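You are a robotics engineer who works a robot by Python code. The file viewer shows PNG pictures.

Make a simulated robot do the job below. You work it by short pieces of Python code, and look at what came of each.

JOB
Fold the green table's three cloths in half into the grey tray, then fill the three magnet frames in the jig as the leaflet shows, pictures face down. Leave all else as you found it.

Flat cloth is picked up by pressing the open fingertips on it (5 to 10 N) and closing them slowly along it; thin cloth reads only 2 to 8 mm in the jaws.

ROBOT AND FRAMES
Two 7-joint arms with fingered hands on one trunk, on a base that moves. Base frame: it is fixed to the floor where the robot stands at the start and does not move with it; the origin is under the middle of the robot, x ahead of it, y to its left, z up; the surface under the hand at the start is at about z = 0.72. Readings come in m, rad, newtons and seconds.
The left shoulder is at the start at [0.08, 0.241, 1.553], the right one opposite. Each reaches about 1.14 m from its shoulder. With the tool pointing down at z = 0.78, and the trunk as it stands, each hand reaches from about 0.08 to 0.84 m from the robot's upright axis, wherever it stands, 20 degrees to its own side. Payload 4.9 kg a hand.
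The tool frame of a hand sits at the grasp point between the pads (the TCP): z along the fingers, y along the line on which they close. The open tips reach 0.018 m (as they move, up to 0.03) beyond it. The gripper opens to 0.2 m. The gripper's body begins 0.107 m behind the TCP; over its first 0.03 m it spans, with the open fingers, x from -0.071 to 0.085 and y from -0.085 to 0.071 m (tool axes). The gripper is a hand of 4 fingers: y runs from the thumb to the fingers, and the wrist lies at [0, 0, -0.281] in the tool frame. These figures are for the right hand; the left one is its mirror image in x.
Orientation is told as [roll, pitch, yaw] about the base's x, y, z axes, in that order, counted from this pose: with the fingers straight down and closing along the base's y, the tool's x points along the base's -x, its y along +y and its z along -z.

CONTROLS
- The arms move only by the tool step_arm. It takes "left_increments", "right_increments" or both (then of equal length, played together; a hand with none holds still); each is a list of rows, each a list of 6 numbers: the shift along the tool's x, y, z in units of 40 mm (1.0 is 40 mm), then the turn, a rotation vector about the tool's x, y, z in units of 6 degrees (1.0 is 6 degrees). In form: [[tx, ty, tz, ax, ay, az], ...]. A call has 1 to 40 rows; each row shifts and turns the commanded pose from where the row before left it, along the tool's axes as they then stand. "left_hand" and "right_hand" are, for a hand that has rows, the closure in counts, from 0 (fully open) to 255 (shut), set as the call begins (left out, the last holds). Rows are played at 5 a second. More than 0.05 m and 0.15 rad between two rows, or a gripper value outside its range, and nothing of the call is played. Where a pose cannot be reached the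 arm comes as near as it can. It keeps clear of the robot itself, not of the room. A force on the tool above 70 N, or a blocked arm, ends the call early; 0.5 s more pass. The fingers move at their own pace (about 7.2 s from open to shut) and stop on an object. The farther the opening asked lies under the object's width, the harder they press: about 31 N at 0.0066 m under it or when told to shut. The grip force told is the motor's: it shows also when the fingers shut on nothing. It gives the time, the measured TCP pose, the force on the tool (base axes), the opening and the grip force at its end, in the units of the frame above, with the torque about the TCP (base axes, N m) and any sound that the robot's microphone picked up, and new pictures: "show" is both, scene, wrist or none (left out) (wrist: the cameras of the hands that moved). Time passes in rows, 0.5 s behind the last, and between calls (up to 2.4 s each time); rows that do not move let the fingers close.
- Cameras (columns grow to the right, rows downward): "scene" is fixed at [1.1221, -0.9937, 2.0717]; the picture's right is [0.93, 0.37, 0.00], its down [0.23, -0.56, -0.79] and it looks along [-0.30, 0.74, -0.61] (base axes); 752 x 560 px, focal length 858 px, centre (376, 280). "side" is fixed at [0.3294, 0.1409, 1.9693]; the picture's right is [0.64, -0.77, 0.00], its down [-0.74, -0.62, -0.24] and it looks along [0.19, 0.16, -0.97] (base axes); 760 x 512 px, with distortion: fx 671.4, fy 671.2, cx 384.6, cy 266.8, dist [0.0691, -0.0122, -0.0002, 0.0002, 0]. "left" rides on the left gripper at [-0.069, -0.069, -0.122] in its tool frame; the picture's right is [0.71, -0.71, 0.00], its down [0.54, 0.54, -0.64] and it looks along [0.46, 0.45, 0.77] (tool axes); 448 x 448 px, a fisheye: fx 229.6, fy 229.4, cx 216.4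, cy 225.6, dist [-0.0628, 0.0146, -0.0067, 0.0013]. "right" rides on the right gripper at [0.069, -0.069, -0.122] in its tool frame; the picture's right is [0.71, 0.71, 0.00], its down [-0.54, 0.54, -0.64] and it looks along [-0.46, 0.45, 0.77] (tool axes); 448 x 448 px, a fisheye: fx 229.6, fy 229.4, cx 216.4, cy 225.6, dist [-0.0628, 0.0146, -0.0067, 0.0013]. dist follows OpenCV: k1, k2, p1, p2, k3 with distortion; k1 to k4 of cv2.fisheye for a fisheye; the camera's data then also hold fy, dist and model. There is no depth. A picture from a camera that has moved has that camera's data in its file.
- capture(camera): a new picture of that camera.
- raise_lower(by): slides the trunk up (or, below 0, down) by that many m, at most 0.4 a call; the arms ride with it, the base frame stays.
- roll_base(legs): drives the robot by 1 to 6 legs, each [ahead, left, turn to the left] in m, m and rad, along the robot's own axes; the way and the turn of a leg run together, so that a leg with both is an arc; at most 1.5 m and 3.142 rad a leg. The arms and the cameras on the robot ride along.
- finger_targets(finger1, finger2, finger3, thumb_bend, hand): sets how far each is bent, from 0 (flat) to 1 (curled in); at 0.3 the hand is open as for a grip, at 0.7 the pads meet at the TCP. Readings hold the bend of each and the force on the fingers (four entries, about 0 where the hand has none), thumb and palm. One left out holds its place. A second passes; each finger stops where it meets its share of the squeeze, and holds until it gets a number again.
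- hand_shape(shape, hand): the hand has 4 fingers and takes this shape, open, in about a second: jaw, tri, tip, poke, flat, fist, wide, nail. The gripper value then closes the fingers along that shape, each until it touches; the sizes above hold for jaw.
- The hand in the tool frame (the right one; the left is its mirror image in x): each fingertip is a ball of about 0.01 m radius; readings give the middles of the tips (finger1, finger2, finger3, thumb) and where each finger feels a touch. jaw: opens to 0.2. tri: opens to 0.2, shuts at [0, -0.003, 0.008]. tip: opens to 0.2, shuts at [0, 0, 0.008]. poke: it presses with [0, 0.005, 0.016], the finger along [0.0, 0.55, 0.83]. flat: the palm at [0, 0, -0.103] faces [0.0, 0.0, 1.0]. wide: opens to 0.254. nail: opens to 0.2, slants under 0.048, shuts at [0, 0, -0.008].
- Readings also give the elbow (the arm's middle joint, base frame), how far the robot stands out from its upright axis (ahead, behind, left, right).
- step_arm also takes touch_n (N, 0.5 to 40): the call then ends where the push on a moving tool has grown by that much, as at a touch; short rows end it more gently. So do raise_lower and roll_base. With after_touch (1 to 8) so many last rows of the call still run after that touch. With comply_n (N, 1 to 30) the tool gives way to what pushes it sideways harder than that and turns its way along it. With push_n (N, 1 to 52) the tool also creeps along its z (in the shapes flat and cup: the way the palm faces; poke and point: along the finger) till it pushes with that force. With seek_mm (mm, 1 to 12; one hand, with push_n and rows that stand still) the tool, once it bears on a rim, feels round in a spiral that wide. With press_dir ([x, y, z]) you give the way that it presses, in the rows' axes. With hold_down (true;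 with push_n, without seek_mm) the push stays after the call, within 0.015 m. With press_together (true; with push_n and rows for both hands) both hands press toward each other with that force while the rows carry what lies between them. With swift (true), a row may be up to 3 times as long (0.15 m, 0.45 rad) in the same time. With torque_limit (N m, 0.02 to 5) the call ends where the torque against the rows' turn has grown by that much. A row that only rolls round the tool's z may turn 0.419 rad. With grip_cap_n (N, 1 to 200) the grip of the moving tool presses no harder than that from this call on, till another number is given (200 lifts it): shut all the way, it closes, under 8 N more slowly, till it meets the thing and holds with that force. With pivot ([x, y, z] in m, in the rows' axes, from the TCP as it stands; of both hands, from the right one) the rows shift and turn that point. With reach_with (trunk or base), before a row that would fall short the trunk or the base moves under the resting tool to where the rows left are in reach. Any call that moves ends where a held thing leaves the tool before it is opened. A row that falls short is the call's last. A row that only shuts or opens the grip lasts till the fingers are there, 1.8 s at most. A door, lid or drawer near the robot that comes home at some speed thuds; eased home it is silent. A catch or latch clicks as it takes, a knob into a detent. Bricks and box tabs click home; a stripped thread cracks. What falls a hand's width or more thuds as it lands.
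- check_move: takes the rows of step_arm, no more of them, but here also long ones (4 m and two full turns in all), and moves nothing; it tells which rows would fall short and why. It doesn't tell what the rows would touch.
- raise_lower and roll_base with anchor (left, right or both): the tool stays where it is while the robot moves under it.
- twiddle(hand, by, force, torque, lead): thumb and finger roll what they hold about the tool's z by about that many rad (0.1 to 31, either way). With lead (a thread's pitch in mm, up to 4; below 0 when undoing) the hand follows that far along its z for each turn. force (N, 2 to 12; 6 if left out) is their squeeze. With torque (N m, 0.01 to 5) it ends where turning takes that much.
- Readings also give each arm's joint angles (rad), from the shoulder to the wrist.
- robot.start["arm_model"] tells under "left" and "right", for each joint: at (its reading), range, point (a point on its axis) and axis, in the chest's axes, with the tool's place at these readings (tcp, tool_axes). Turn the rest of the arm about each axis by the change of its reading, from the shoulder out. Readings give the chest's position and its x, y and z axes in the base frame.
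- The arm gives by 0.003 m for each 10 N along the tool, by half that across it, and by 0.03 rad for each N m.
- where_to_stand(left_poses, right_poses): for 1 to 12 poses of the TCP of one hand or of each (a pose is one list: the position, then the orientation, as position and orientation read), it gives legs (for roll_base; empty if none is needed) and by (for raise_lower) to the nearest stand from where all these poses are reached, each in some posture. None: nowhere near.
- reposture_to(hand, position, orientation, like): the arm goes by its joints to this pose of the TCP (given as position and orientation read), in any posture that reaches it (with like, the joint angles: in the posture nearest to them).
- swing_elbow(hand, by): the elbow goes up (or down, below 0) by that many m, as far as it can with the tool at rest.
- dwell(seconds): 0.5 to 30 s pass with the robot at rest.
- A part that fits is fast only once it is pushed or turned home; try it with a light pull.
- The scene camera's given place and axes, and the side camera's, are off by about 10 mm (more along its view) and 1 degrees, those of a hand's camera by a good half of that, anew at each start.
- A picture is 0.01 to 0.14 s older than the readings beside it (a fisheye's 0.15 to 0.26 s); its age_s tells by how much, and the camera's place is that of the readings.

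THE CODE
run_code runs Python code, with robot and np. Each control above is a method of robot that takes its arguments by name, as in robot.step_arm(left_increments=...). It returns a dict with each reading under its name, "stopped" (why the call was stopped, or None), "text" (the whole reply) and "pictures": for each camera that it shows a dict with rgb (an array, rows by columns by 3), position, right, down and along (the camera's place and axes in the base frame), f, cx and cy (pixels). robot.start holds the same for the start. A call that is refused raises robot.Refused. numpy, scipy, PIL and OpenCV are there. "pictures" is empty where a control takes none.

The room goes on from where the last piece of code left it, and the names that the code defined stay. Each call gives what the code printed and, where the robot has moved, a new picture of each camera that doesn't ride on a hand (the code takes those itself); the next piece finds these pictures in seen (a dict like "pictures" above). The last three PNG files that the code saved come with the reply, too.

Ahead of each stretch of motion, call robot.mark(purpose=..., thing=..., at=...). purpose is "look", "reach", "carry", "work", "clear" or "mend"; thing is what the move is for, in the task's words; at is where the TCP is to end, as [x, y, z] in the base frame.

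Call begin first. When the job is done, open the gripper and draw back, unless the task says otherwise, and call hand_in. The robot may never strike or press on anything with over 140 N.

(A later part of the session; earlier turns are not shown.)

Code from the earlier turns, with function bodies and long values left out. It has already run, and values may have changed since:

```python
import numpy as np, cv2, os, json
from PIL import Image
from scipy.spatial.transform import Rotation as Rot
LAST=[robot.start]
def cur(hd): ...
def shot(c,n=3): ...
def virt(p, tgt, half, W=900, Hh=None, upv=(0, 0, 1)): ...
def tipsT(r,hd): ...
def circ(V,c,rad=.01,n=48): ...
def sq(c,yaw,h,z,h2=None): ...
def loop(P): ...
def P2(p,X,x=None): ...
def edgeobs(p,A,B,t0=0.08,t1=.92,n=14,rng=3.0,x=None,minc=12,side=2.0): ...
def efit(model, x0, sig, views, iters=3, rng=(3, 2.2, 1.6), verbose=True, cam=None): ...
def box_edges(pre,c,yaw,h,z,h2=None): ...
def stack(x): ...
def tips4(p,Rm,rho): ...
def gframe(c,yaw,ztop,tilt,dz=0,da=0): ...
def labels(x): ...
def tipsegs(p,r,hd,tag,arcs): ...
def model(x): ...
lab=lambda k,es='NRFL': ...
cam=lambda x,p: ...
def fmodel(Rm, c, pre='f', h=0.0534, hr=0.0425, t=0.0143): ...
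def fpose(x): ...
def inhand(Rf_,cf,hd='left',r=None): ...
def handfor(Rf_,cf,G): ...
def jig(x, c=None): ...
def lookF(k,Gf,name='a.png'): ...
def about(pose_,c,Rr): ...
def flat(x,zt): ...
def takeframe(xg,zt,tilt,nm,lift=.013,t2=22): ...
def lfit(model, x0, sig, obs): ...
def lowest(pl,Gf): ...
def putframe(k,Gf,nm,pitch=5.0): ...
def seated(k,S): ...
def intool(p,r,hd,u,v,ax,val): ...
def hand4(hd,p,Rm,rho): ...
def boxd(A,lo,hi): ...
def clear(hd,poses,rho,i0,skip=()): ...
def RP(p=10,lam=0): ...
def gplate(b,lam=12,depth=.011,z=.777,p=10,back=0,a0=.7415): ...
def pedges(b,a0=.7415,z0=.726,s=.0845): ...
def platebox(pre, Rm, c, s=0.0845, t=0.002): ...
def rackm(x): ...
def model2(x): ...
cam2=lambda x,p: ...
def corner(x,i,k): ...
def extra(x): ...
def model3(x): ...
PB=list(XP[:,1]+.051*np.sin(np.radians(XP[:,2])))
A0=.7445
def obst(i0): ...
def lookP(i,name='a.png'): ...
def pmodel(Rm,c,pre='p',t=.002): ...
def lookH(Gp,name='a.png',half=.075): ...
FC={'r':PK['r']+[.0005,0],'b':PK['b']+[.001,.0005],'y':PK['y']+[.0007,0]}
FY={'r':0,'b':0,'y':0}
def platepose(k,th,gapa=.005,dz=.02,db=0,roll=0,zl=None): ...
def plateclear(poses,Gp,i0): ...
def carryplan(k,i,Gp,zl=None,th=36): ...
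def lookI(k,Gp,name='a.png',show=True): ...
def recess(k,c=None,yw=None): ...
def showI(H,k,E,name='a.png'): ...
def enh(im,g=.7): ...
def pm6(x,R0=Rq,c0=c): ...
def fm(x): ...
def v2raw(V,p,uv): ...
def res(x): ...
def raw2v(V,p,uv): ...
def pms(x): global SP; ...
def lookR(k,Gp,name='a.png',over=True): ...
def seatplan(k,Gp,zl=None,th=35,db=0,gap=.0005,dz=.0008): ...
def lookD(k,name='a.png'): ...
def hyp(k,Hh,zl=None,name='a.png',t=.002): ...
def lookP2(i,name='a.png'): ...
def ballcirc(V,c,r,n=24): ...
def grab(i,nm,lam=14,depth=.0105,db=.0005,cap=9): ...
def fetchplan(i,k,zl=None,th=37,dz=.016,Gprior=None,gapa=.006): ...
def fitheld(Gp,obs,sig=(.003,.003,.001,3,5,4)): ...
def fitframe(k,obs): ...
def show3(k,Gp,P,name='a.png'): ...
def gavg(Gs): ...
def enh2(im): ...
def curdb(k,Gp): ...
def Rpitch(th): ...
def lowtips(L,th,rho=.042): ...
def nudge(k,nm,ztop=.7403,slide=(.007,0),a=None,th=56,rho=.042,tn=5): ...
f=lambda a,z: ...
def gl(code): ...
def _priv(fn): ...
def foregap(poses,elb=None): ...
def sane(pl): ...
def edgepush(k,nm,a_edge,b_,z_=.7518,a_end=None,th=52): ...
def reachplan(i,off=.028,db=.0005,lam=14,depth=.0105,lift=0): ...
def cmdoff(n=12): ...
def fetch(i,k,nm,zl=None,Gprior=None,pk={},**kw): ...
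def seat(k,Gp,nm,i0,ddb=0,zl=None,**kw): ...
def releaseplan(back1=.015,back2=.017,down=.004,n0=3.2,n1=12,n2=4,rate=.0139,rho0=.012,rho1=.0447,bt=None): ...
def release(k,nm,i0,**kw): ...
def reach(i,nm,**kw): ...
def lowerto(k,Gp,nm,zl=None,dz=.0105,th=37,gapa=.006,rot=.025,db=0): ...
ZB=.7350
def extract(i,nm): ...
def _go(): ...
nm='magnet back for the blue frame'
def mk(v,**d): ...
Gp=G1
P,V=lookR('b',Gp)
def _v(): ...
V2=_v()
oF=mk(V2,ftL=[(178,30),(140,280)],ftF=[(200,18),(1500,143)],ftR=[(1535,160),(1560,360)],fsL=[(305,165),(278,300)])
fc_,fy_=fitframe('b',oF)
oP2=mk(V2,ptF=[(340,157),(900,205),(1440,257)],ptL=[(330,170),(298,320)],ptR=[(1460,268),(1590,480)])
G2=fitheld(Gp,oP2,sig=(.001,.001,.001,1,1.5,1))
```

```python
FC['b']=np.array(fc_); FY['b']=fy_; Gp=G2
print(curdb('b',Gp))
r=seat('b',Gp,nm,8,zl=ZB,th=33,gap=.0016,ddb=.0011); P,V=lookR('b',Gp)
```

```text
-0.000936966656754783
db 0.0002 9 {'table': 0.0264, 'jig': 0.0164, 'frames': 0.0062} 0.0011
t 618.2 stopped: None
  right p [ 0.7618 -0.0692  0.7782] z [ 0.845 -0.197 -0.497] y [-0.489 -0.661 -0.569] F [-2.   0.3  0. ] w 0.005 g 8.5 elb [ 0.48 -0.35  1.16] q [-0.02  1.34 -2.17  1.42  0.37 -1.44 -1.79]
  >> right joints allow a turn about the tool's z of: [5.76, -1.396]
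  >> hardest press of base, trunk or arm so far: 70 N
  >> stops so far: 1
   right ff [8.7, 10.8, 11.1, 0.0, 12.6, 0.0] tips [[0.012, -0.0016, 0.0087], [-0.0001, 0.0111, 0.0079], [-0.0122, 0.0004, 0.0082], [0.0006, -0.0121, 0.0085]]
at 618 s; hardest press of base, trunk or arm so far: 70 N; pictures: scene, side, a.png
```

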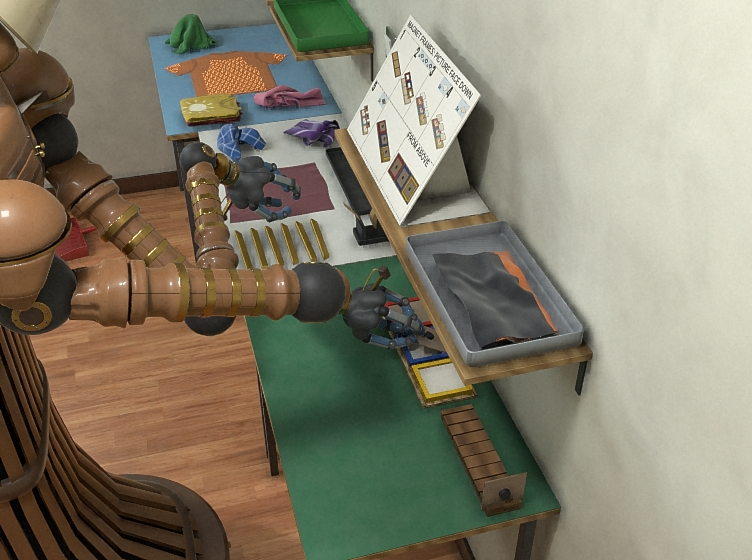

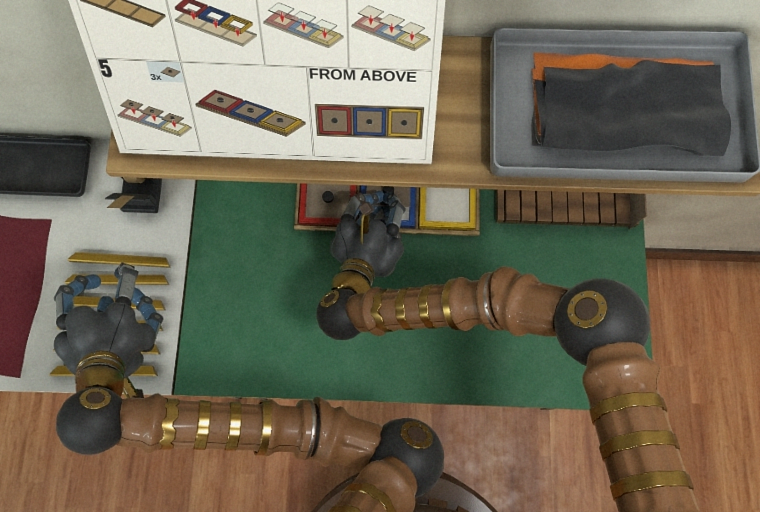

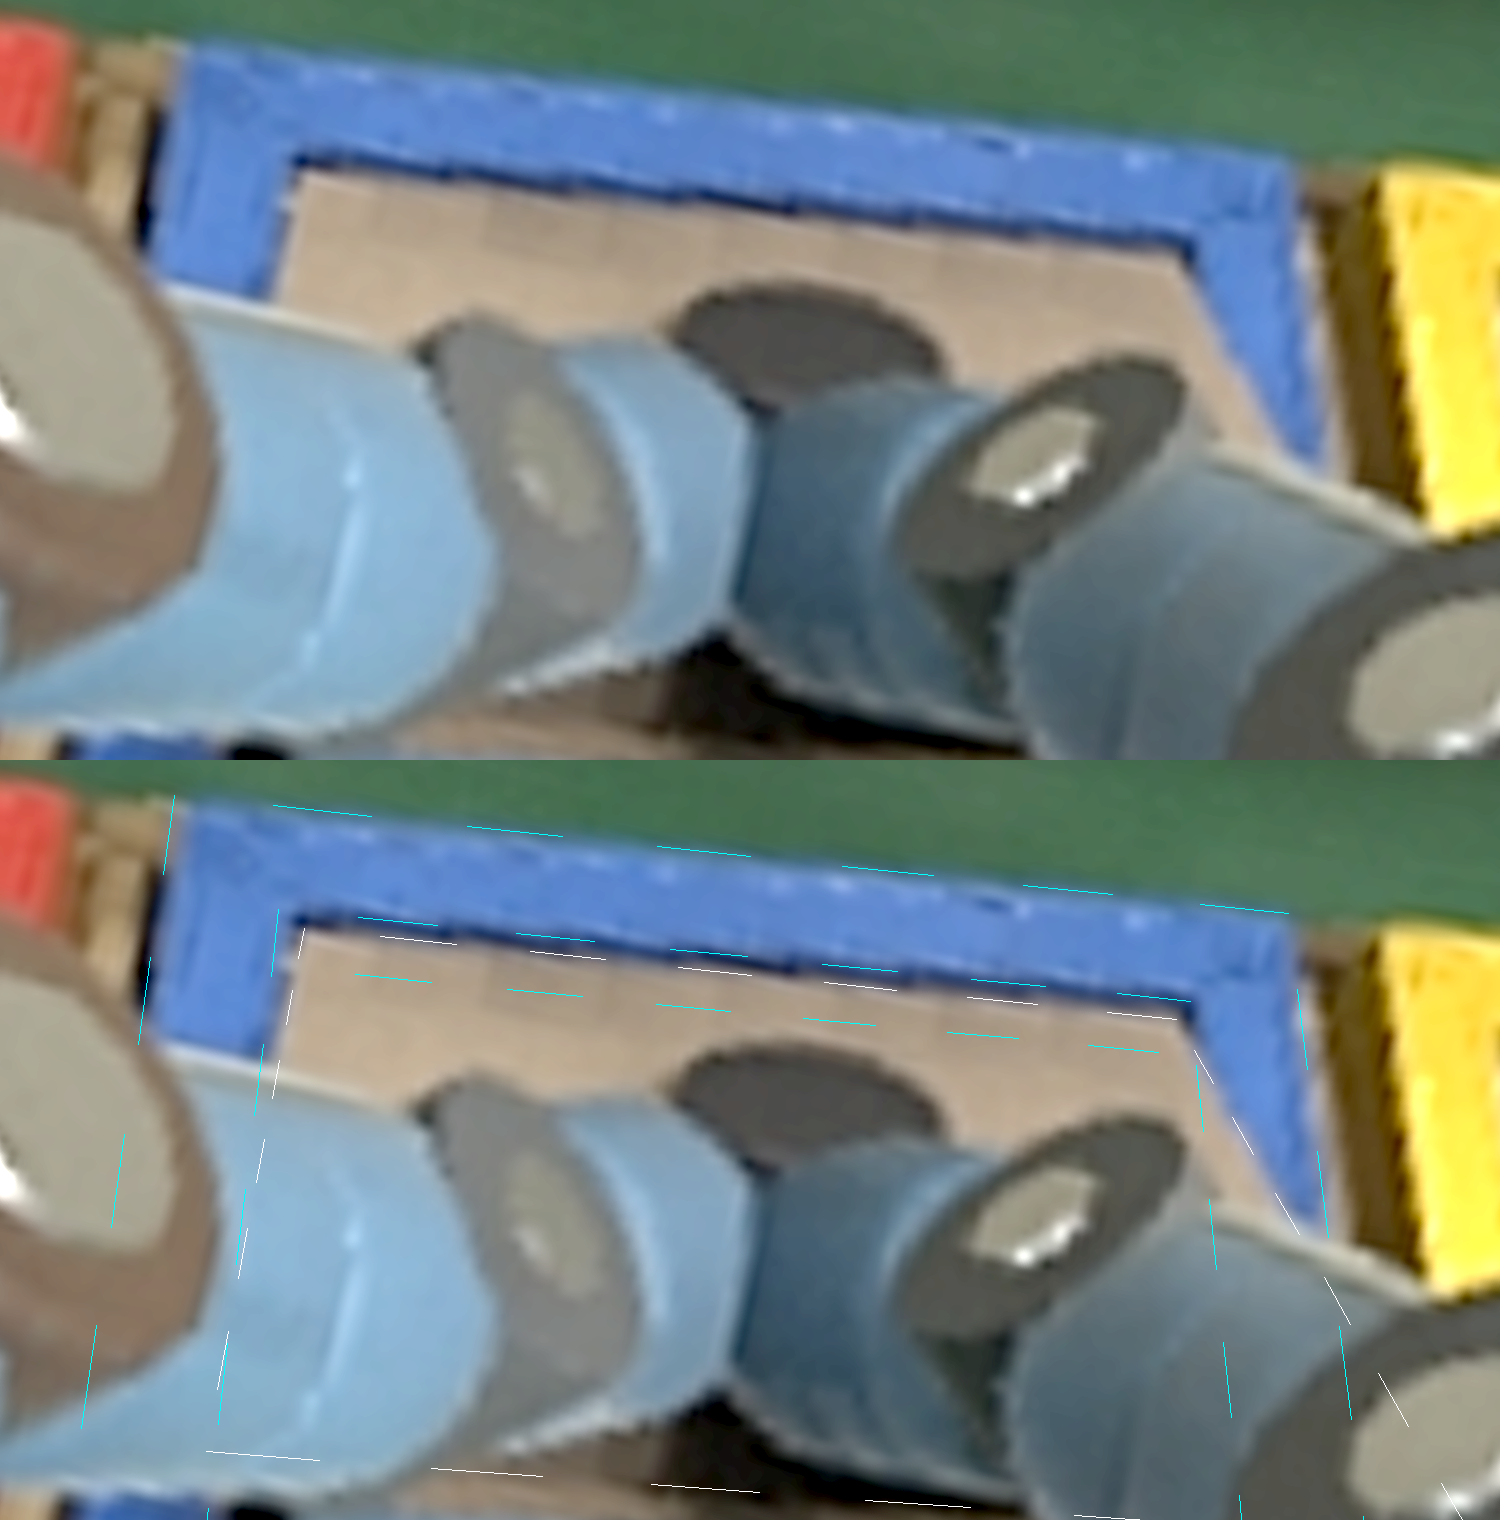

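```python
def _t():
    for b1,dn in[(.017,.002),(.017,.003),(.019,.003),(.017,.005)]:
        pl,rhos=releaseplan(bt=FC['b'][1]+.002,back1=b1,down=dn); print(b1,dn,clear('right',pl['right'][1],rhos,8),foregap(pl['right'][1]).min())
    p,Rm=cur('right'); M=pmodel(Rm@Gp[0],p+Rm@Gp[1]); print(np.round(M['pbN'],4) if 'pbN' in M else M.keys(), np.round(M['pbF'],4)); print(tipsT(LAST[0],'right').round(4))
_t()
```

```text
0.017 0.002 {'table': 0.0257, 'jig': 0.0157, 'frames': 0.0055} 0.134
0.017 0.003 {'table': 0.0247, 'jig': 0.0147, 'frames': 0.0045} 0.134
0.019 0.003 {'table': 0.0247, 'jig': 0.0147, 'frames': 0.0045} 0.134
0.017 0.005 {'table': 0.0227, 'jig': 0.0127, 'frames': 0.0025} 0.134
[[ 0.7588 -0.0367  0.7813]
 [ 0.758  -0.1197  0.7812]] [[ 0.8274 -0.1203  0.7357]
 [ 0.8282 -0.0373  0.7358]]
[[ 0.7725 -0.0786  0.7826]
 [ 0.763  -0.0781  0.7679]
 [ 0.7659 -0.0623  0.7659]
 [ 0.775  -0.0634  0.7813]]
at 618 s; hardest press of base, trunk or arm so far: 70 N; pictures: none, as the robot has not moved
```

```python
r=release('b',nm,8,back1=.017,back2=.018,down=.003); H={c:shot(c,12) for c in('right','scene','side')}; vs=hyp('b',H,zl=ZB,t=.003)
```

```text
{'table': 0.0247, 'jig': 0.0147, 'frames': 0.0045} 0.0009 [[0.7627, -0.0693, 0.7789], [0.7637, -0.0694, 0.7796], [0.7647, -0.0695, 0.7803], [0.7641, -0.0701, 0.782], [0.7632, -0.0709, 0.7837]]
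t 621.7 stopped: None
  right p [ 0.738  -0.076   0.7945] z [ 0.869  0.008 -0.496] y [-0.345 -0.707 -0.617] F [ 0.7  2.1 -1.1] w 0.0682 g 0.0 elb [ 0.49 -0.4   1.19] q [ 0.1   1.42 -2.24  1.65  0.22 -1.35 -1.74]
  >> right joints allow a turn about the tool's z of: [6.109, -1.571]
  >> hardest press of base, trunk or arm so far: 70 N
  >> stops so far: 1
   right ff [0.1, 0.1, 0.1, 0.0, 0.0, 0.0] tips [[0.0447, 0.0001, 0.0087], [0.0003, 0.0442, 0.0077], [-0.0452, 0.0, 0.0078], [-0.0004, -0.0442, 0.0101]]
at 622 s; hardest press of base, trunk or arm so far: 70 N; pictures: scene, side, a.png
```

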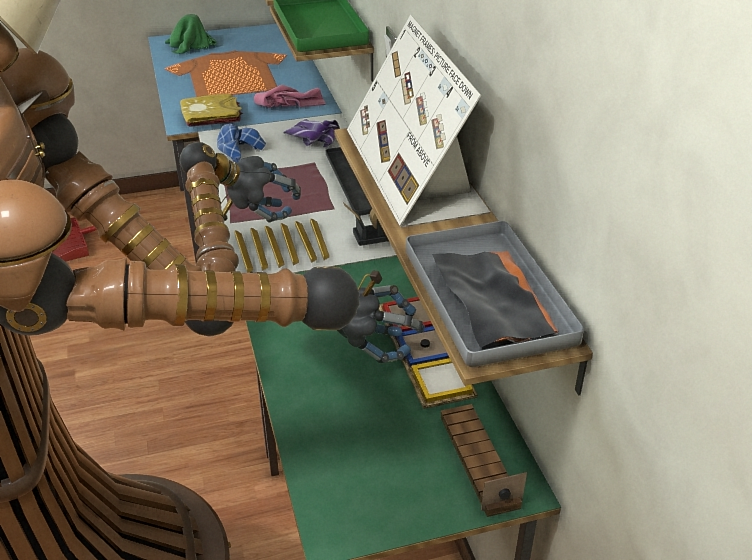

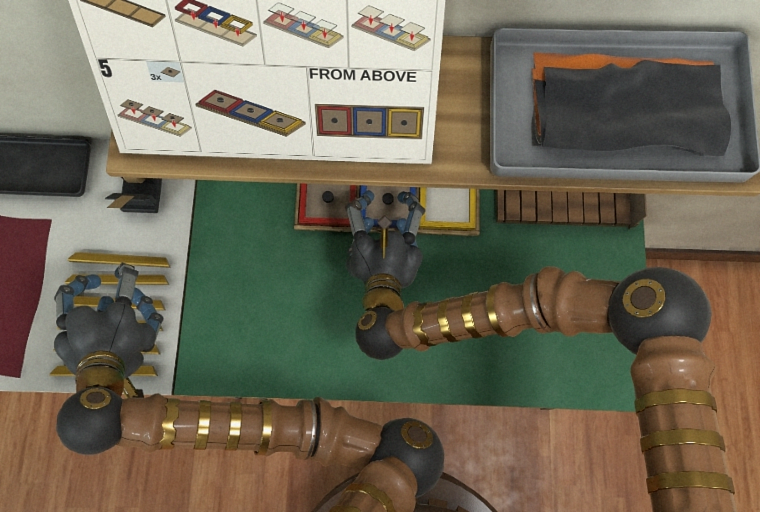

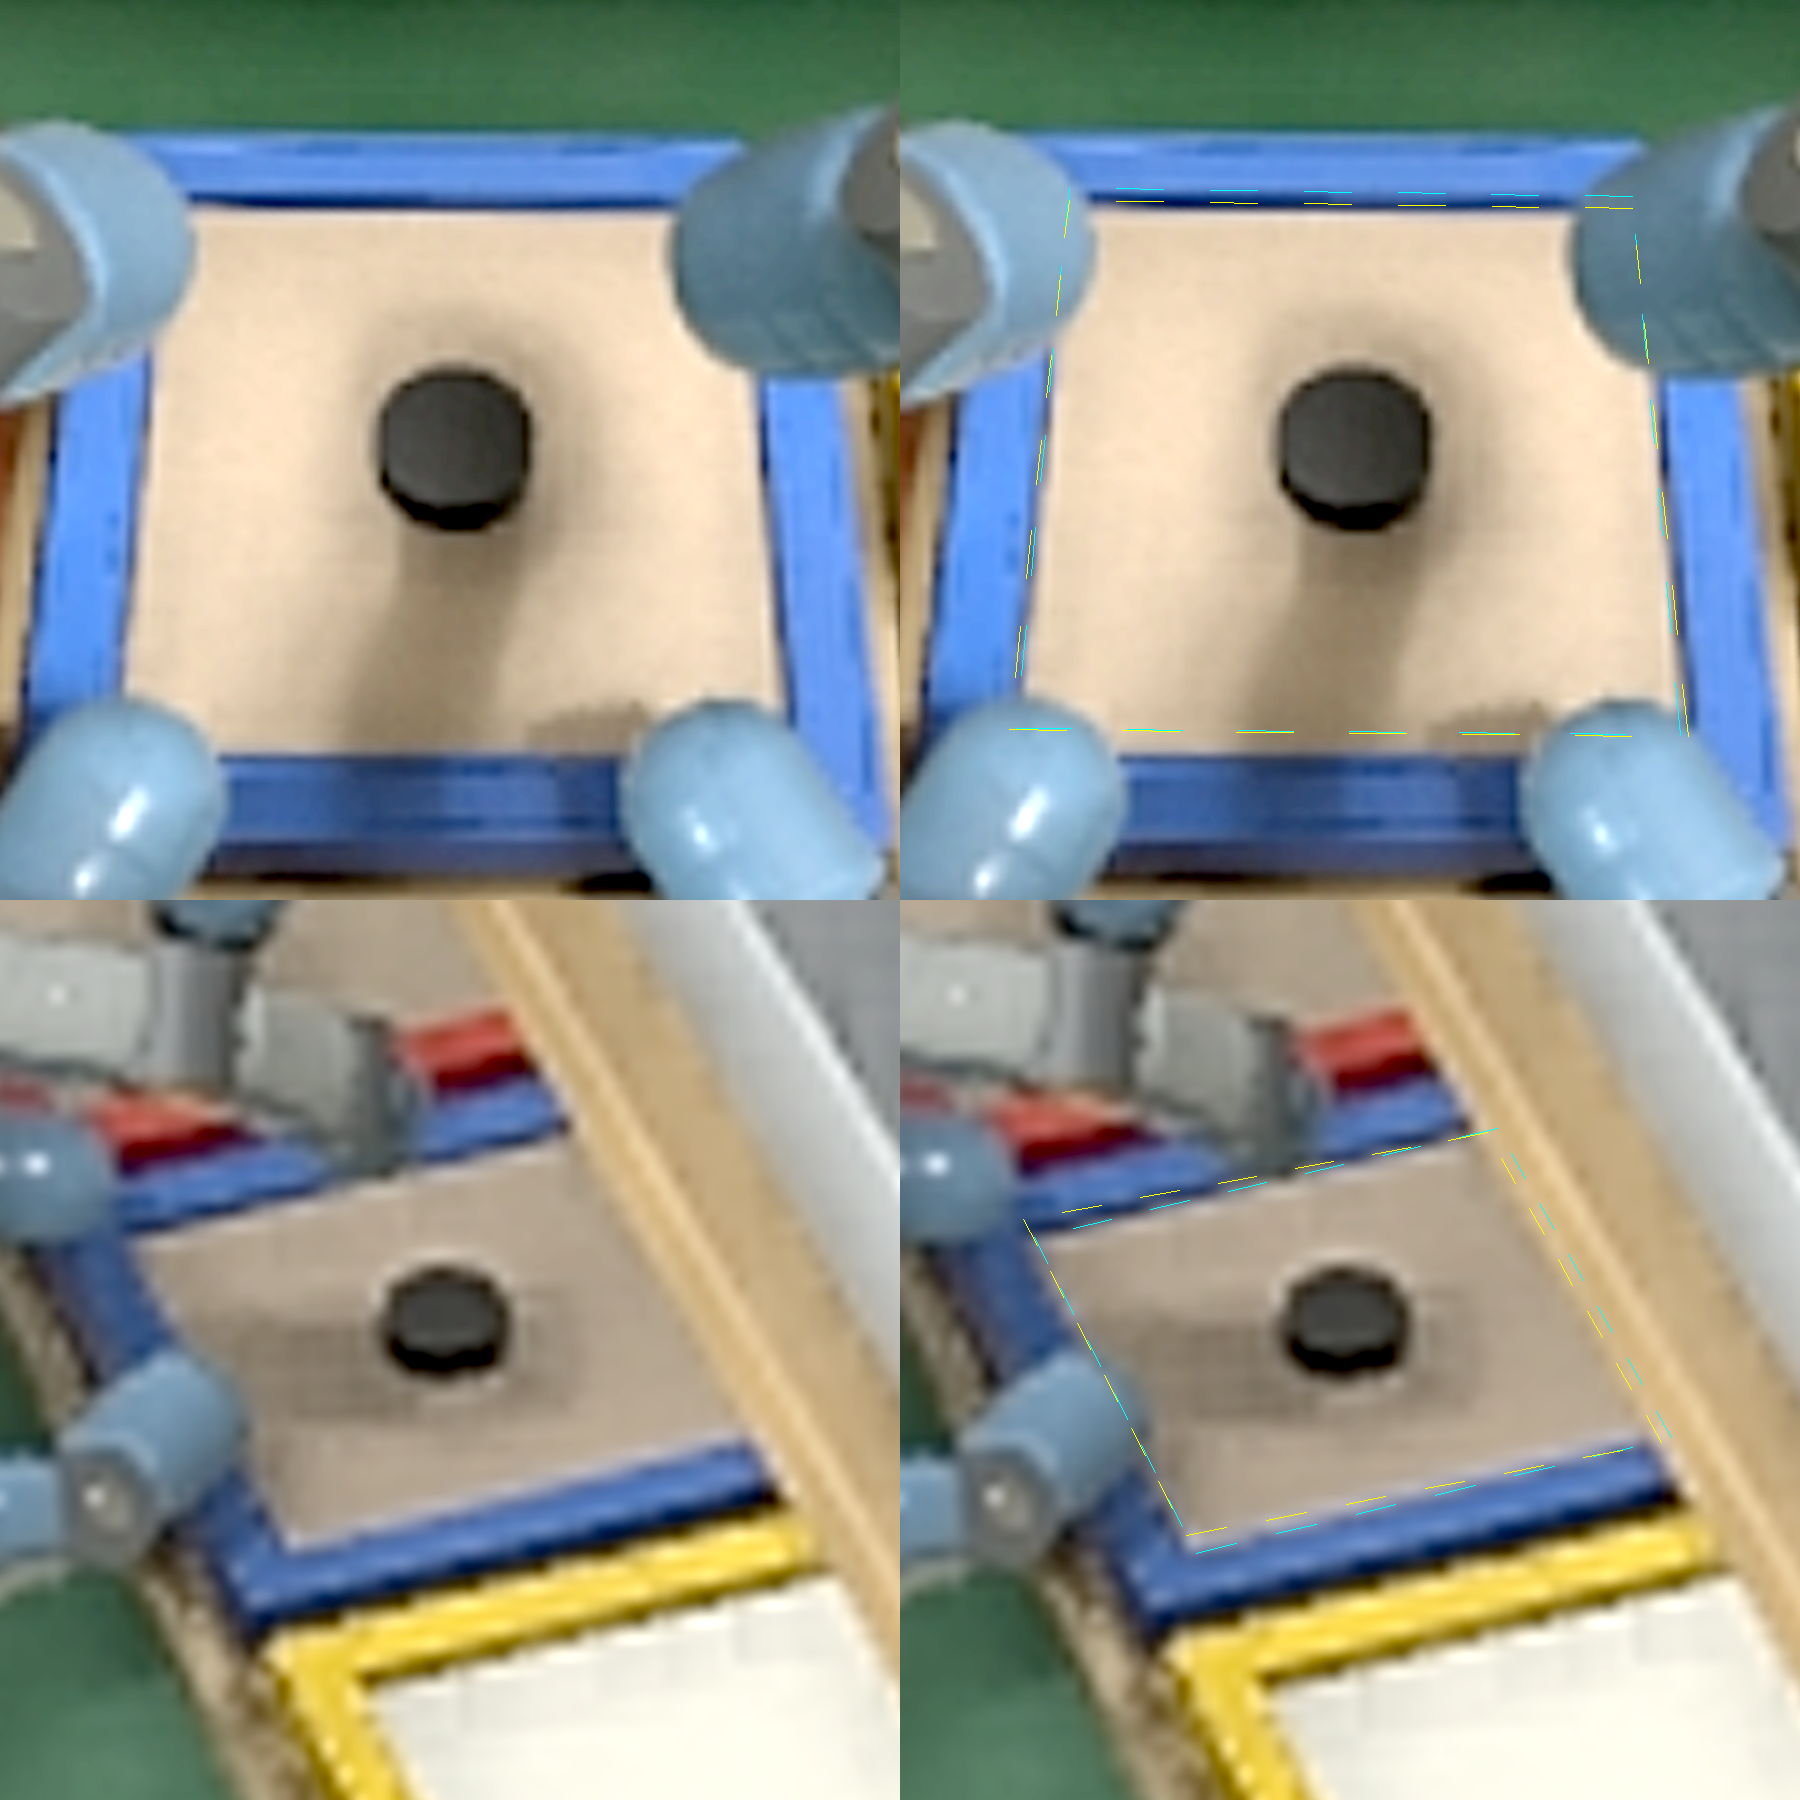

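```python
print(PB,A0)
GpM7=Gp
for n_ in range(8):
    G_=globals().get('GpM%d'%n_)
    if G_ is not None: print(n_,G_[1].round(4),Rot.from_matrix(G_[0]).as_euler('xyz',degrees=True).round(1))
```

```text
[np.float64(-0.3054242449554463), -0.335, -0.3635, -0.393, -0.4222, -0.452, -0.4833, -0.5138, -0.5425] 0.7445
0 [-0.0008  0.003   0.0411] [ -73.2  -80.5 -152.9]
1 [-0.0012  0.0011  0.0406] [ -77.9  -80.2 -151.1]
2 [0.0003 0.0012 0.043 ] [ -77.6  -81.4 -152.7]
3 [0.005  0.0063 0.0398] [ -57.4  -85.4 -170.8]
4 [ 0.0015 -0.0009  0.0396] [ -92.4  -73.1 -138.3]
5 [ 0.     -0.001   0.0391] [ -87.2  -72.  -144.2]
6 [0.0005 0.0017 0.0483] [ -84.8  -76.7 -142.6]
7 [0.0012 0.0012 0.0382] [ -75.6  -78.7 -151.9]
at 622 s; hardest press of base, trunk or arm so far: 70 N; pictures: none, as the robot has not moved
```

```python
nm='magnet back for the yellow frame'
H,V,V2=reach(8,nm,db=0,depth=.012)
```

```text
17 {'table': 0.0113, 'jig': 0.0206, 'frames': 0.0104, 'rack': 0.0211, 'p8': 0.0055} 0.139 0.0028 [ 0.7489 -0.5406  0.7784]
t 626.3 stopped: None
  right p [ 0.7195 -0.5401  0.7818] z [ 0.954 -0.241 -0.178] y [ 0.051  0.715 -0.697] F [-0.8  0.8 -2.3] w 0.02 g 0.0 elb [ 0.25 -0.74  1.08] q [ 1.12  1.16 -2.34  1.76 -0.69 -1.22 -0.23]
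  >> right joints allow a turn about the tool's z of: [4.189, -2.967]
  >> hardest press of base, trunk or arm so far: 70 N
  >> stops so far: 1
at 626 s; hardest press of base, trunk or arm so far: 70 N; pictures: scene, side, a.png
```

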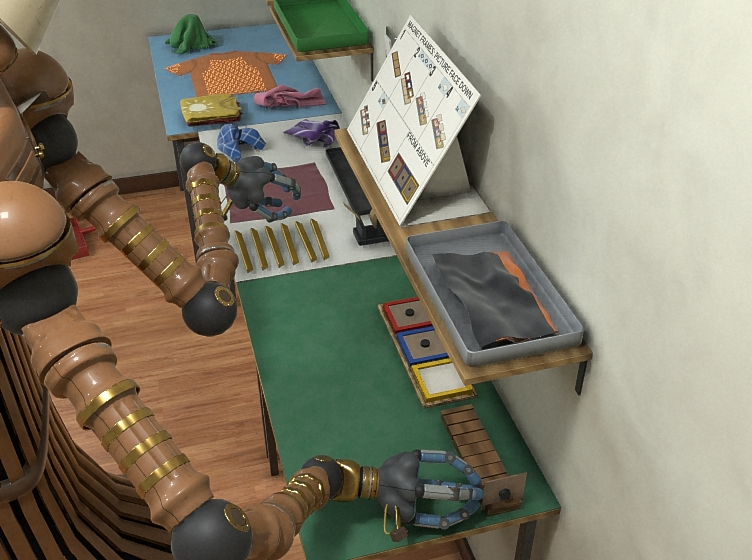

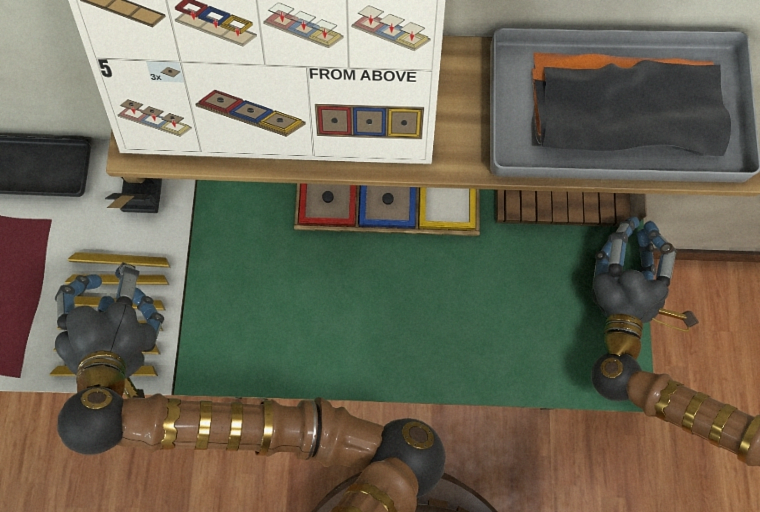

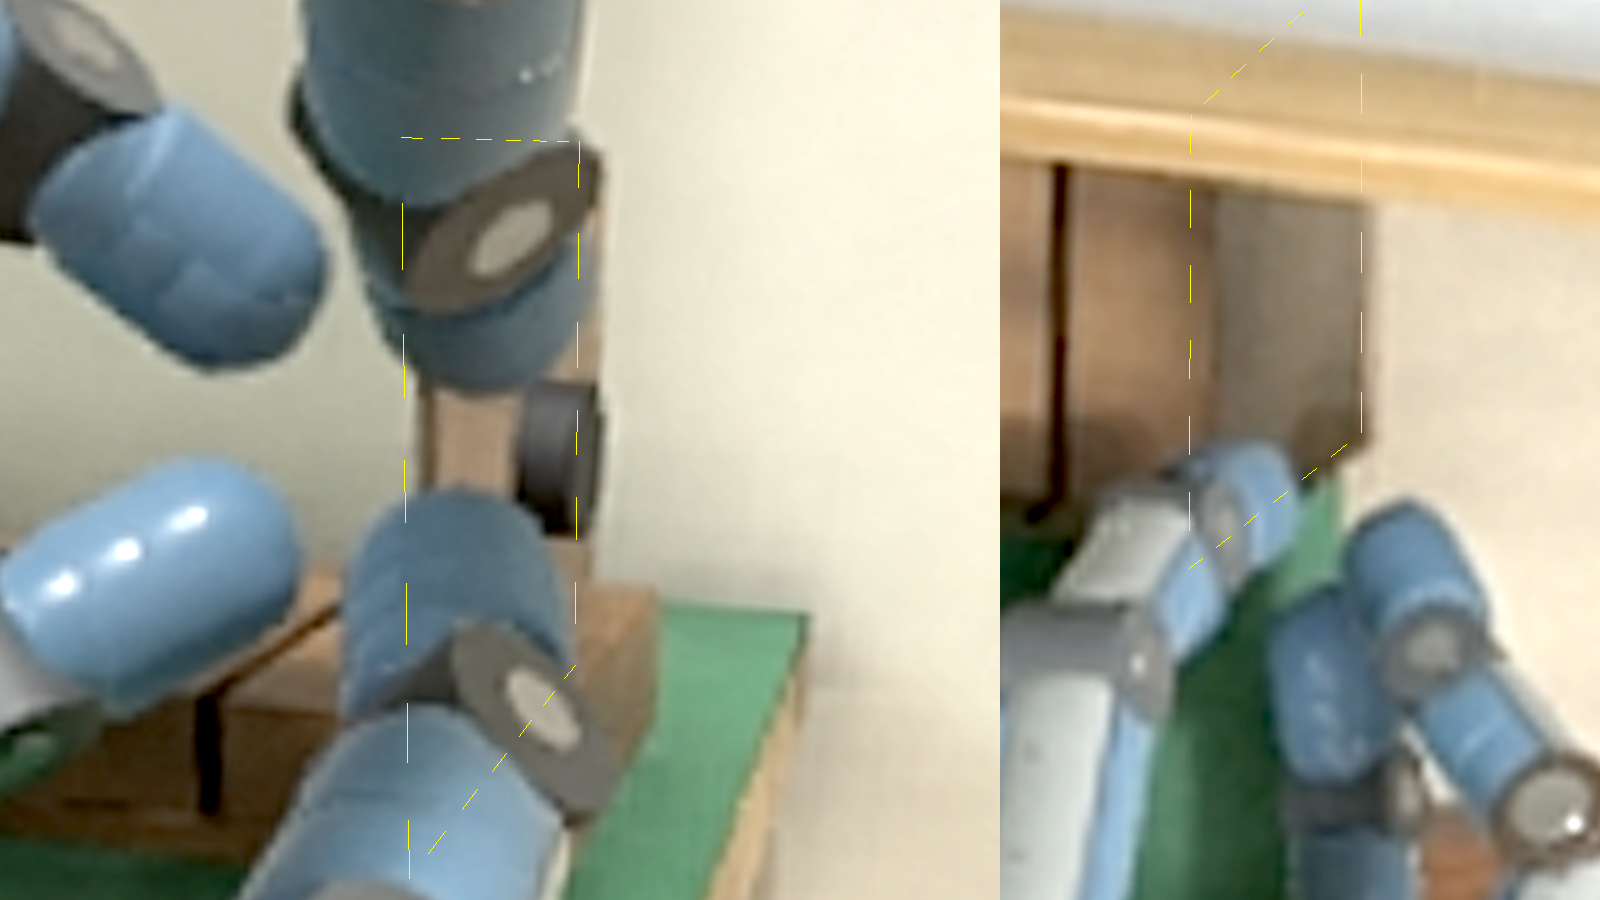

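```python
PB[8]=-.5450
r=grab(8,nm,db=.0003,cap=9,depth=.0110)
H,V,V2=lookP2(8)
```

```text
{'table': 0.0094, 'rack': 0.0104, 'p8': 0.0013}
t 628.0 stopped: None
  right p [ 0.7481 -0.5427  0.7788] z [ 0.955 -0.242 -0.17 ] y [ 0.057  0.715 -0.697] F [-1.1  2.1 -2.1] w 0.02 g 0.1 elb [ 0.26 -0.73  1.08] q [ 1.08  1.14 -2.3   1.69 -0.68 -1.18 -0.22]
  >> right joints allow a turn about the tool's z of: [4.538, -2.967]
  >> hardest press of base, trunk or arm so far: 70 N
  >> stops so far: 1
t 629.7 stopped: None
  right p [ 0.7482 -0.5429  0.7789] z [ 0.956 -0.239 -0.169] y [ 0.055  0.715 -0.697] F [-0.2  1.9 -1.4] w 0.0052 g 8.9 elb [ 0.26 -0.73  1.08] q [ 1.08  1.15 -2.3   1.69 -0.68 -1.18 -0.22]
  >> right joints allow a turn about the tool's z of: [4.538, -2.967]
  >> hardest press of base, trunk or arm so far: 70 N
  >> stops so far: 1
   right ff [8.9, 7.4, 9.6, 0.1, 10.2, 0.0] tips [[0.0122, -0.0004, 0.0084], [-0.0013, 0.0119, 0.0067], [-0.0133, 0.0028, 0.008], [-0.0002, -0.0111, 0.0079]]
[[ 0.7527 -0.5533  0.7693]
 [ 0.7556 -0.5352  0.7704]
 [ 0.7598 -0.5341  0.7849]
 [ 0.7552 -0.5526  0.7854]]
at 630 s; hardest press of base, trunk or arm so far: 70 N; pictures: scene, side, a.png
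```

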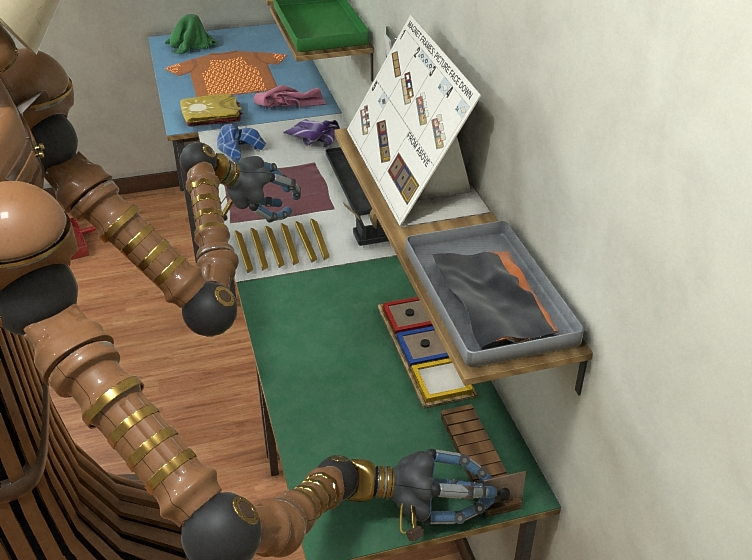

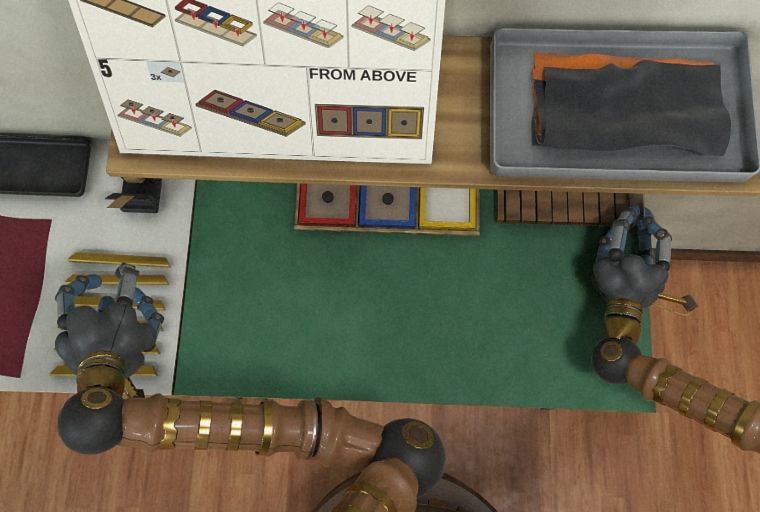

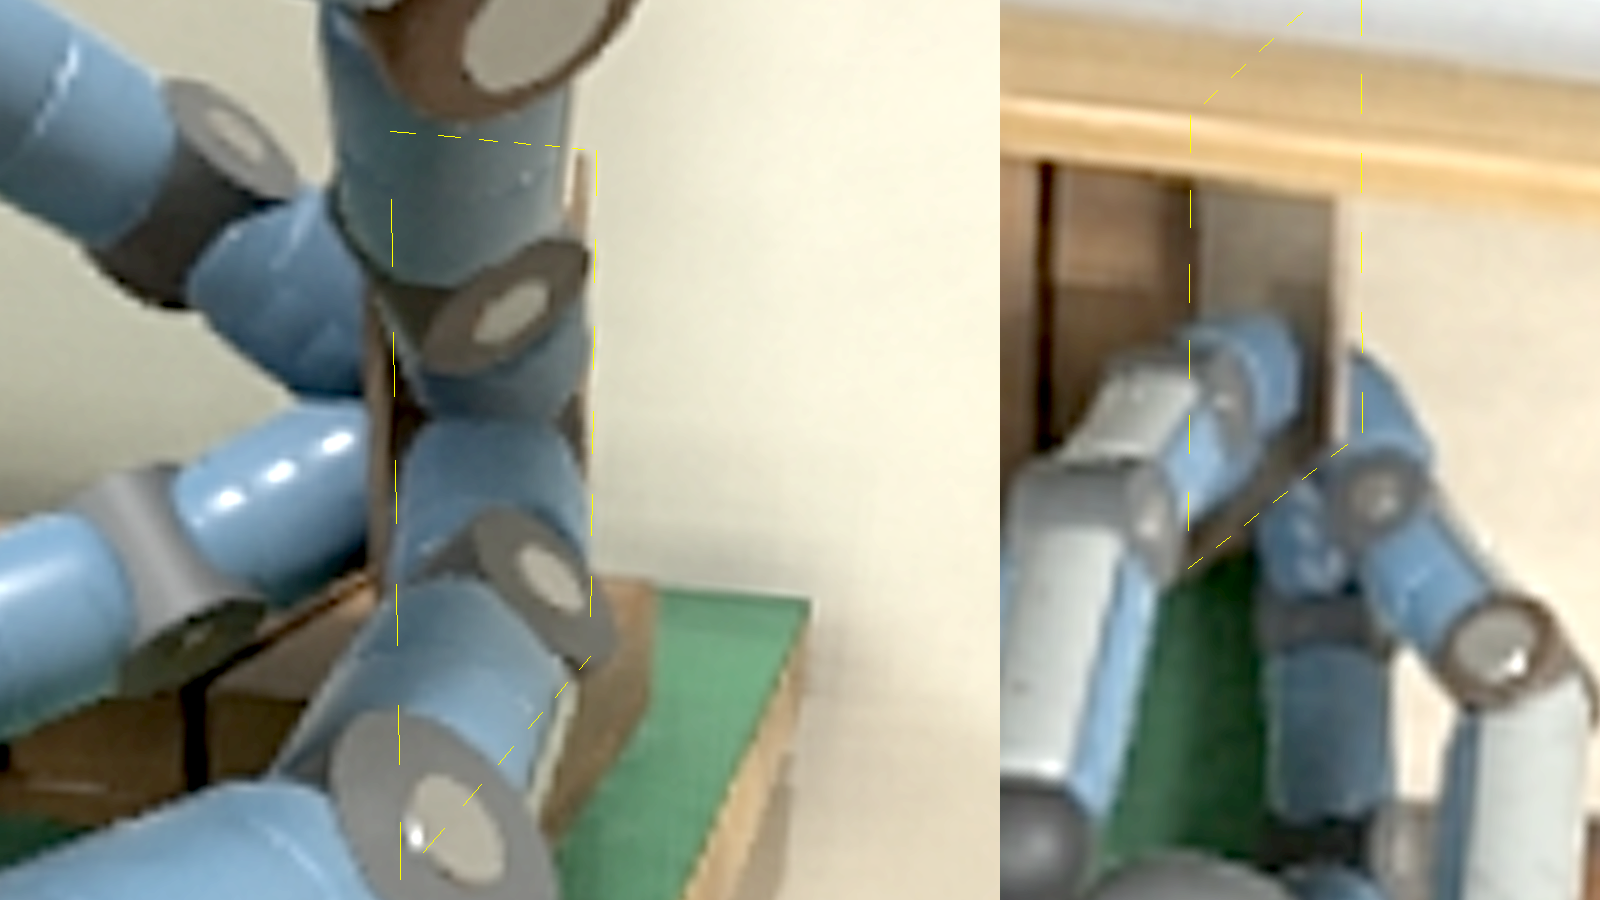

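```python
PB[8]=-.5435
Gpr=(GpM7[0],GpM7[1]+np.array([0,0,.001]))
Gp=fetch(8,'y',nm,zl=ZB,Gprior=Gpr,dz=.0185,th=36)
P=shot('right',12); vs=show3('y',Gp,P)
```

```text
31 {'table': 0.0124, 'frames': 0.0288, 'rack': 0.0153} {'rack': 0.0249} {'jig': 0.0223, 'frames': 0.0121} 0.161 0.0013
t 636.9 stopped: None
  right p [ 0.7573 -0.185   0.7989] z [ 0.82  -0.194 -0.539] y [-0.514 -0.664 -0.543] F [-1.6  3.6 -1.5] w 0.0054 g 8.9 elb [ 0.49 -0.45  1.21] q [ 0.21  1.46 -2.25  1.68  0.36 -1.4  -1.77]
  >> right joints allow a turn about the tool's z of: [6.109, -1.396]
  >> hardest press of base, trunk or arm so far: 70 N
  >> stops so far: 1
   right ff [9.9, 8.9, 10.5, 0.1, 12.9, 0.0] tips [[0.0122, -0.0004, 0.0084], [0.0004, 0.0116, 0.007], [-0.0136, 0.0013, 0.0065], [-0.0002, -0.0111, 0.0079]]
at 637 s; hardest press of base, trunk or arm so far: 70 N; pictures: scene, side, a.png
```

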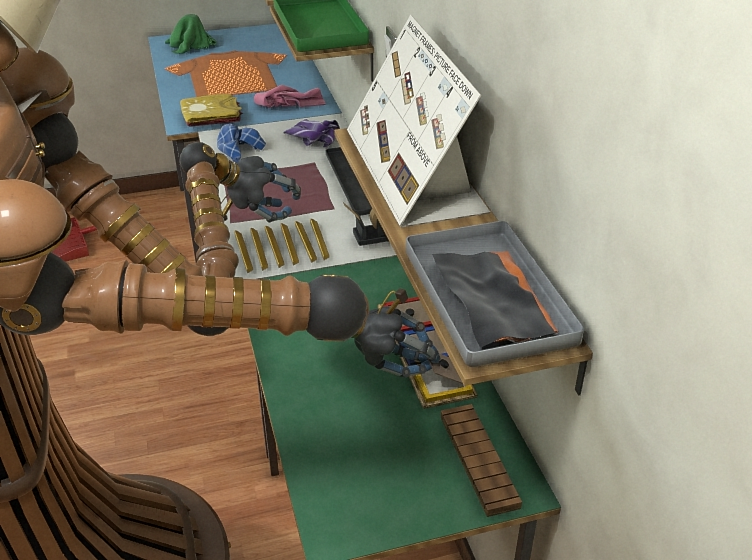

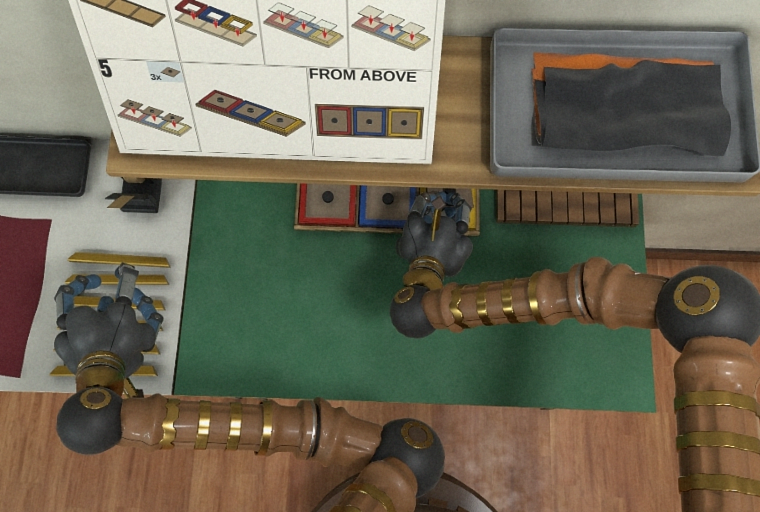

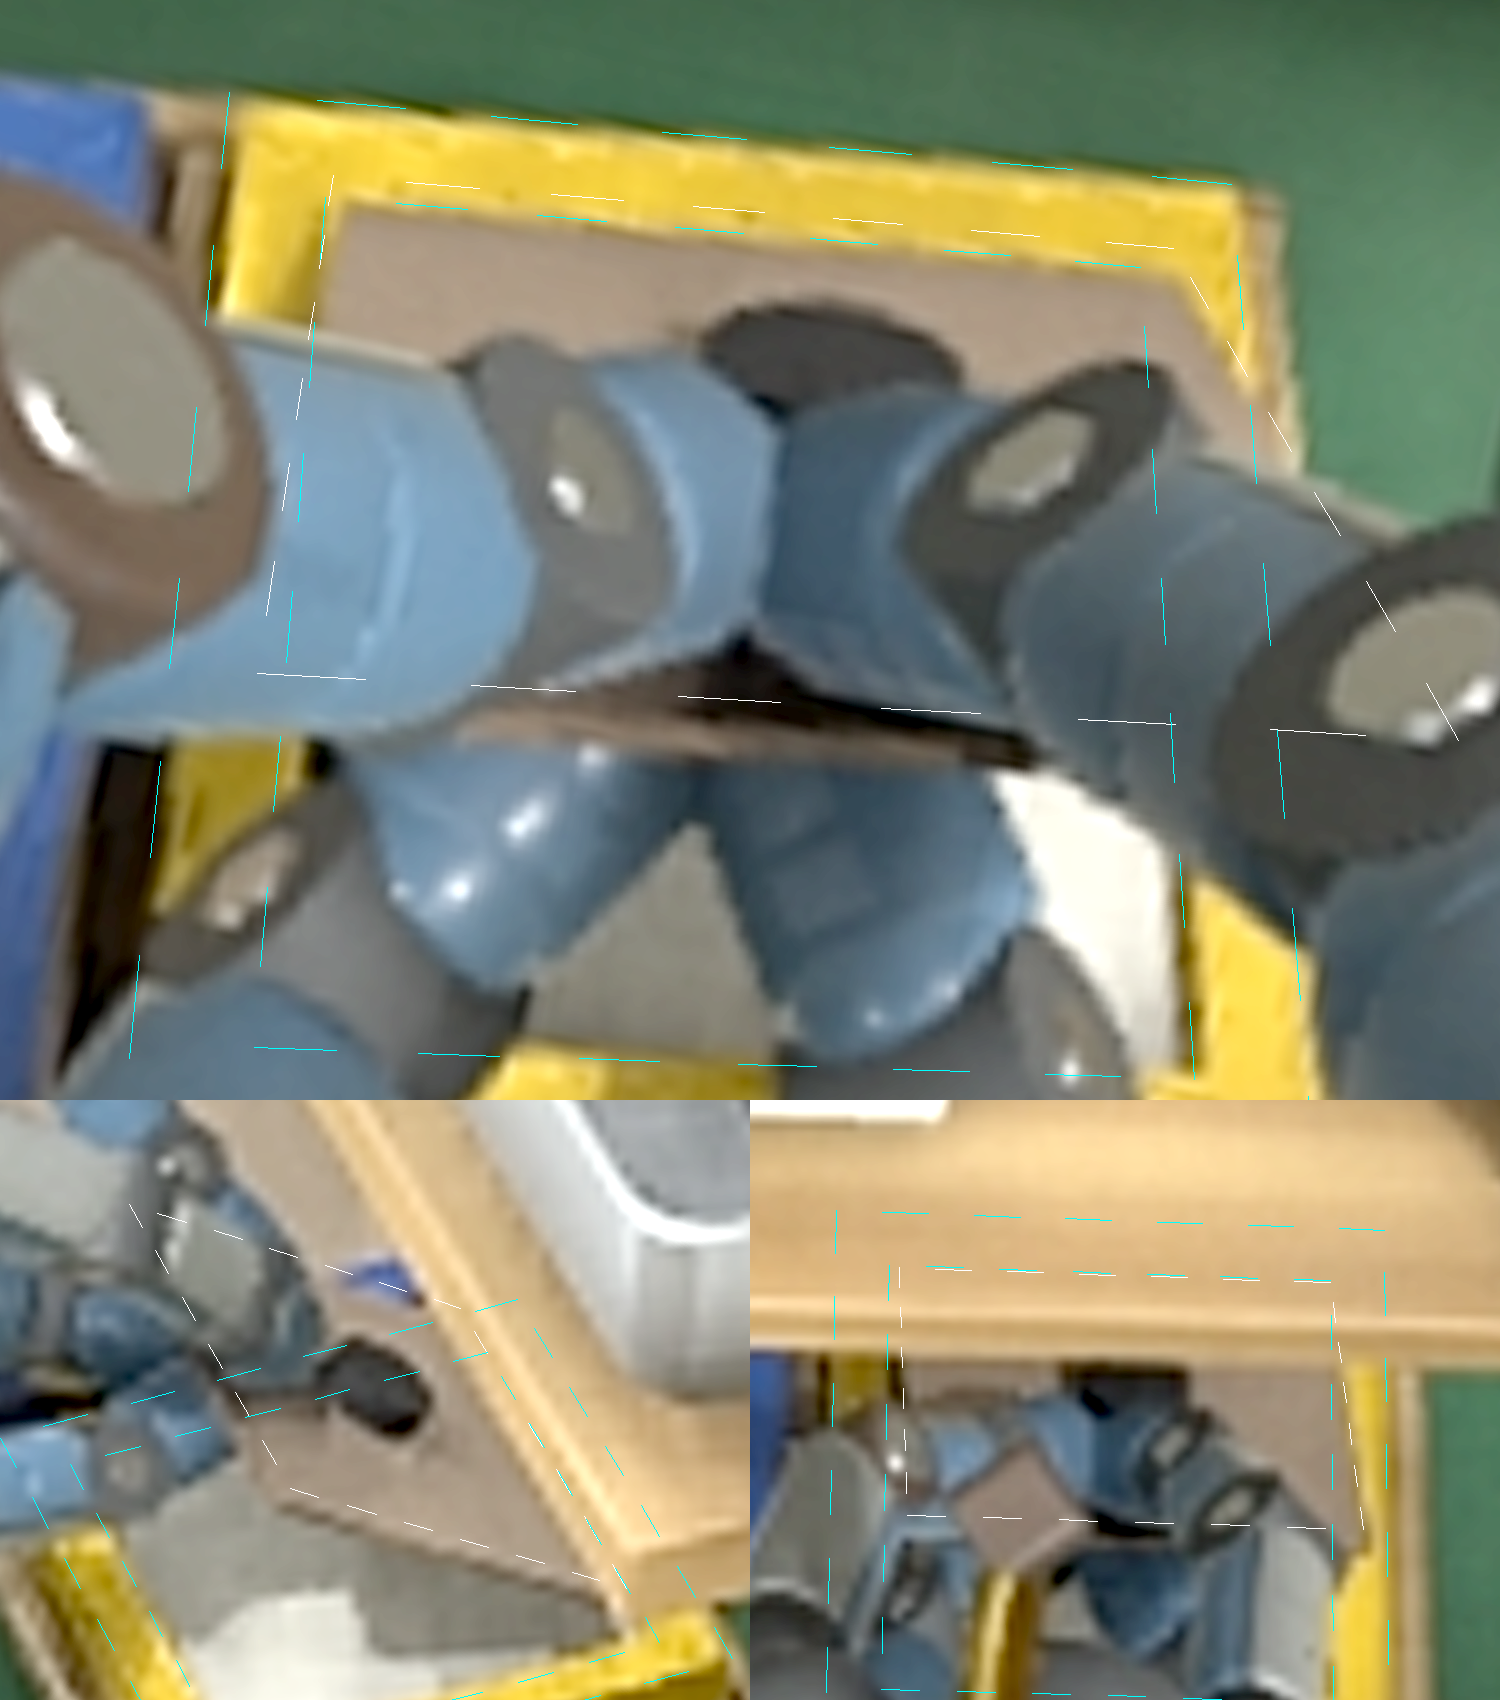

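```python
oP=mk(vs[0],ptF=[(360,205),(750,240),(1160,280)],ptL=[(343,215),(322,320)],ptR=[(1180,292),(1285,460)],pmN=[(480,732),(1000,762)])+mk(vs[1],pbR=[(265,397),(590,505)],pmN=[(215,300),(248,375)])+mk(vs[2],ptR=[(600,265),(622,445)],pmN=[(400,445),(600,455)])
oF=mk(vs[0],ftF=[(260,100),(1220,187)],ftL=[(235,115),(218,300)],ftR=[(1243,200),(1258,370)],fsN=[(560,1045),(1160,1072)])
G1=fitheld(Gp,oP,sig=(.005,.003,.003,3,5,4))
print(FC['y'],FY['y']); fc_,fy_=fitframe('y',oF)
FC['y']=np.array(fc_); FY['y']=fy_; Gp=G1; vs=show3('y',Gp,P)
```

```text
res [-2.  3.  4. -3.  2. -6. -0.  0. -5. -6.  2.  2.  9.  6.  4.  3.  4.]
dx [-0.0029 -0.0009 -0.0012  0.9954  0.6168 -0.0417] far [[0.8179, -0.2369, 0.7521], [0.8191, -0.1539, 0.7532]] rpy [ 0.9 36.8 -0.3]
[ 0.7864 -0.1945] -0.2518147164022374
res [-8. -7.  2.  0.  2.  2. -9. -2.]
frame y [ 0.7868 -0.1955] -0.28
at 637 s; hardest press of base, trunk or arm so far: 70 N; pictures: a.png
```

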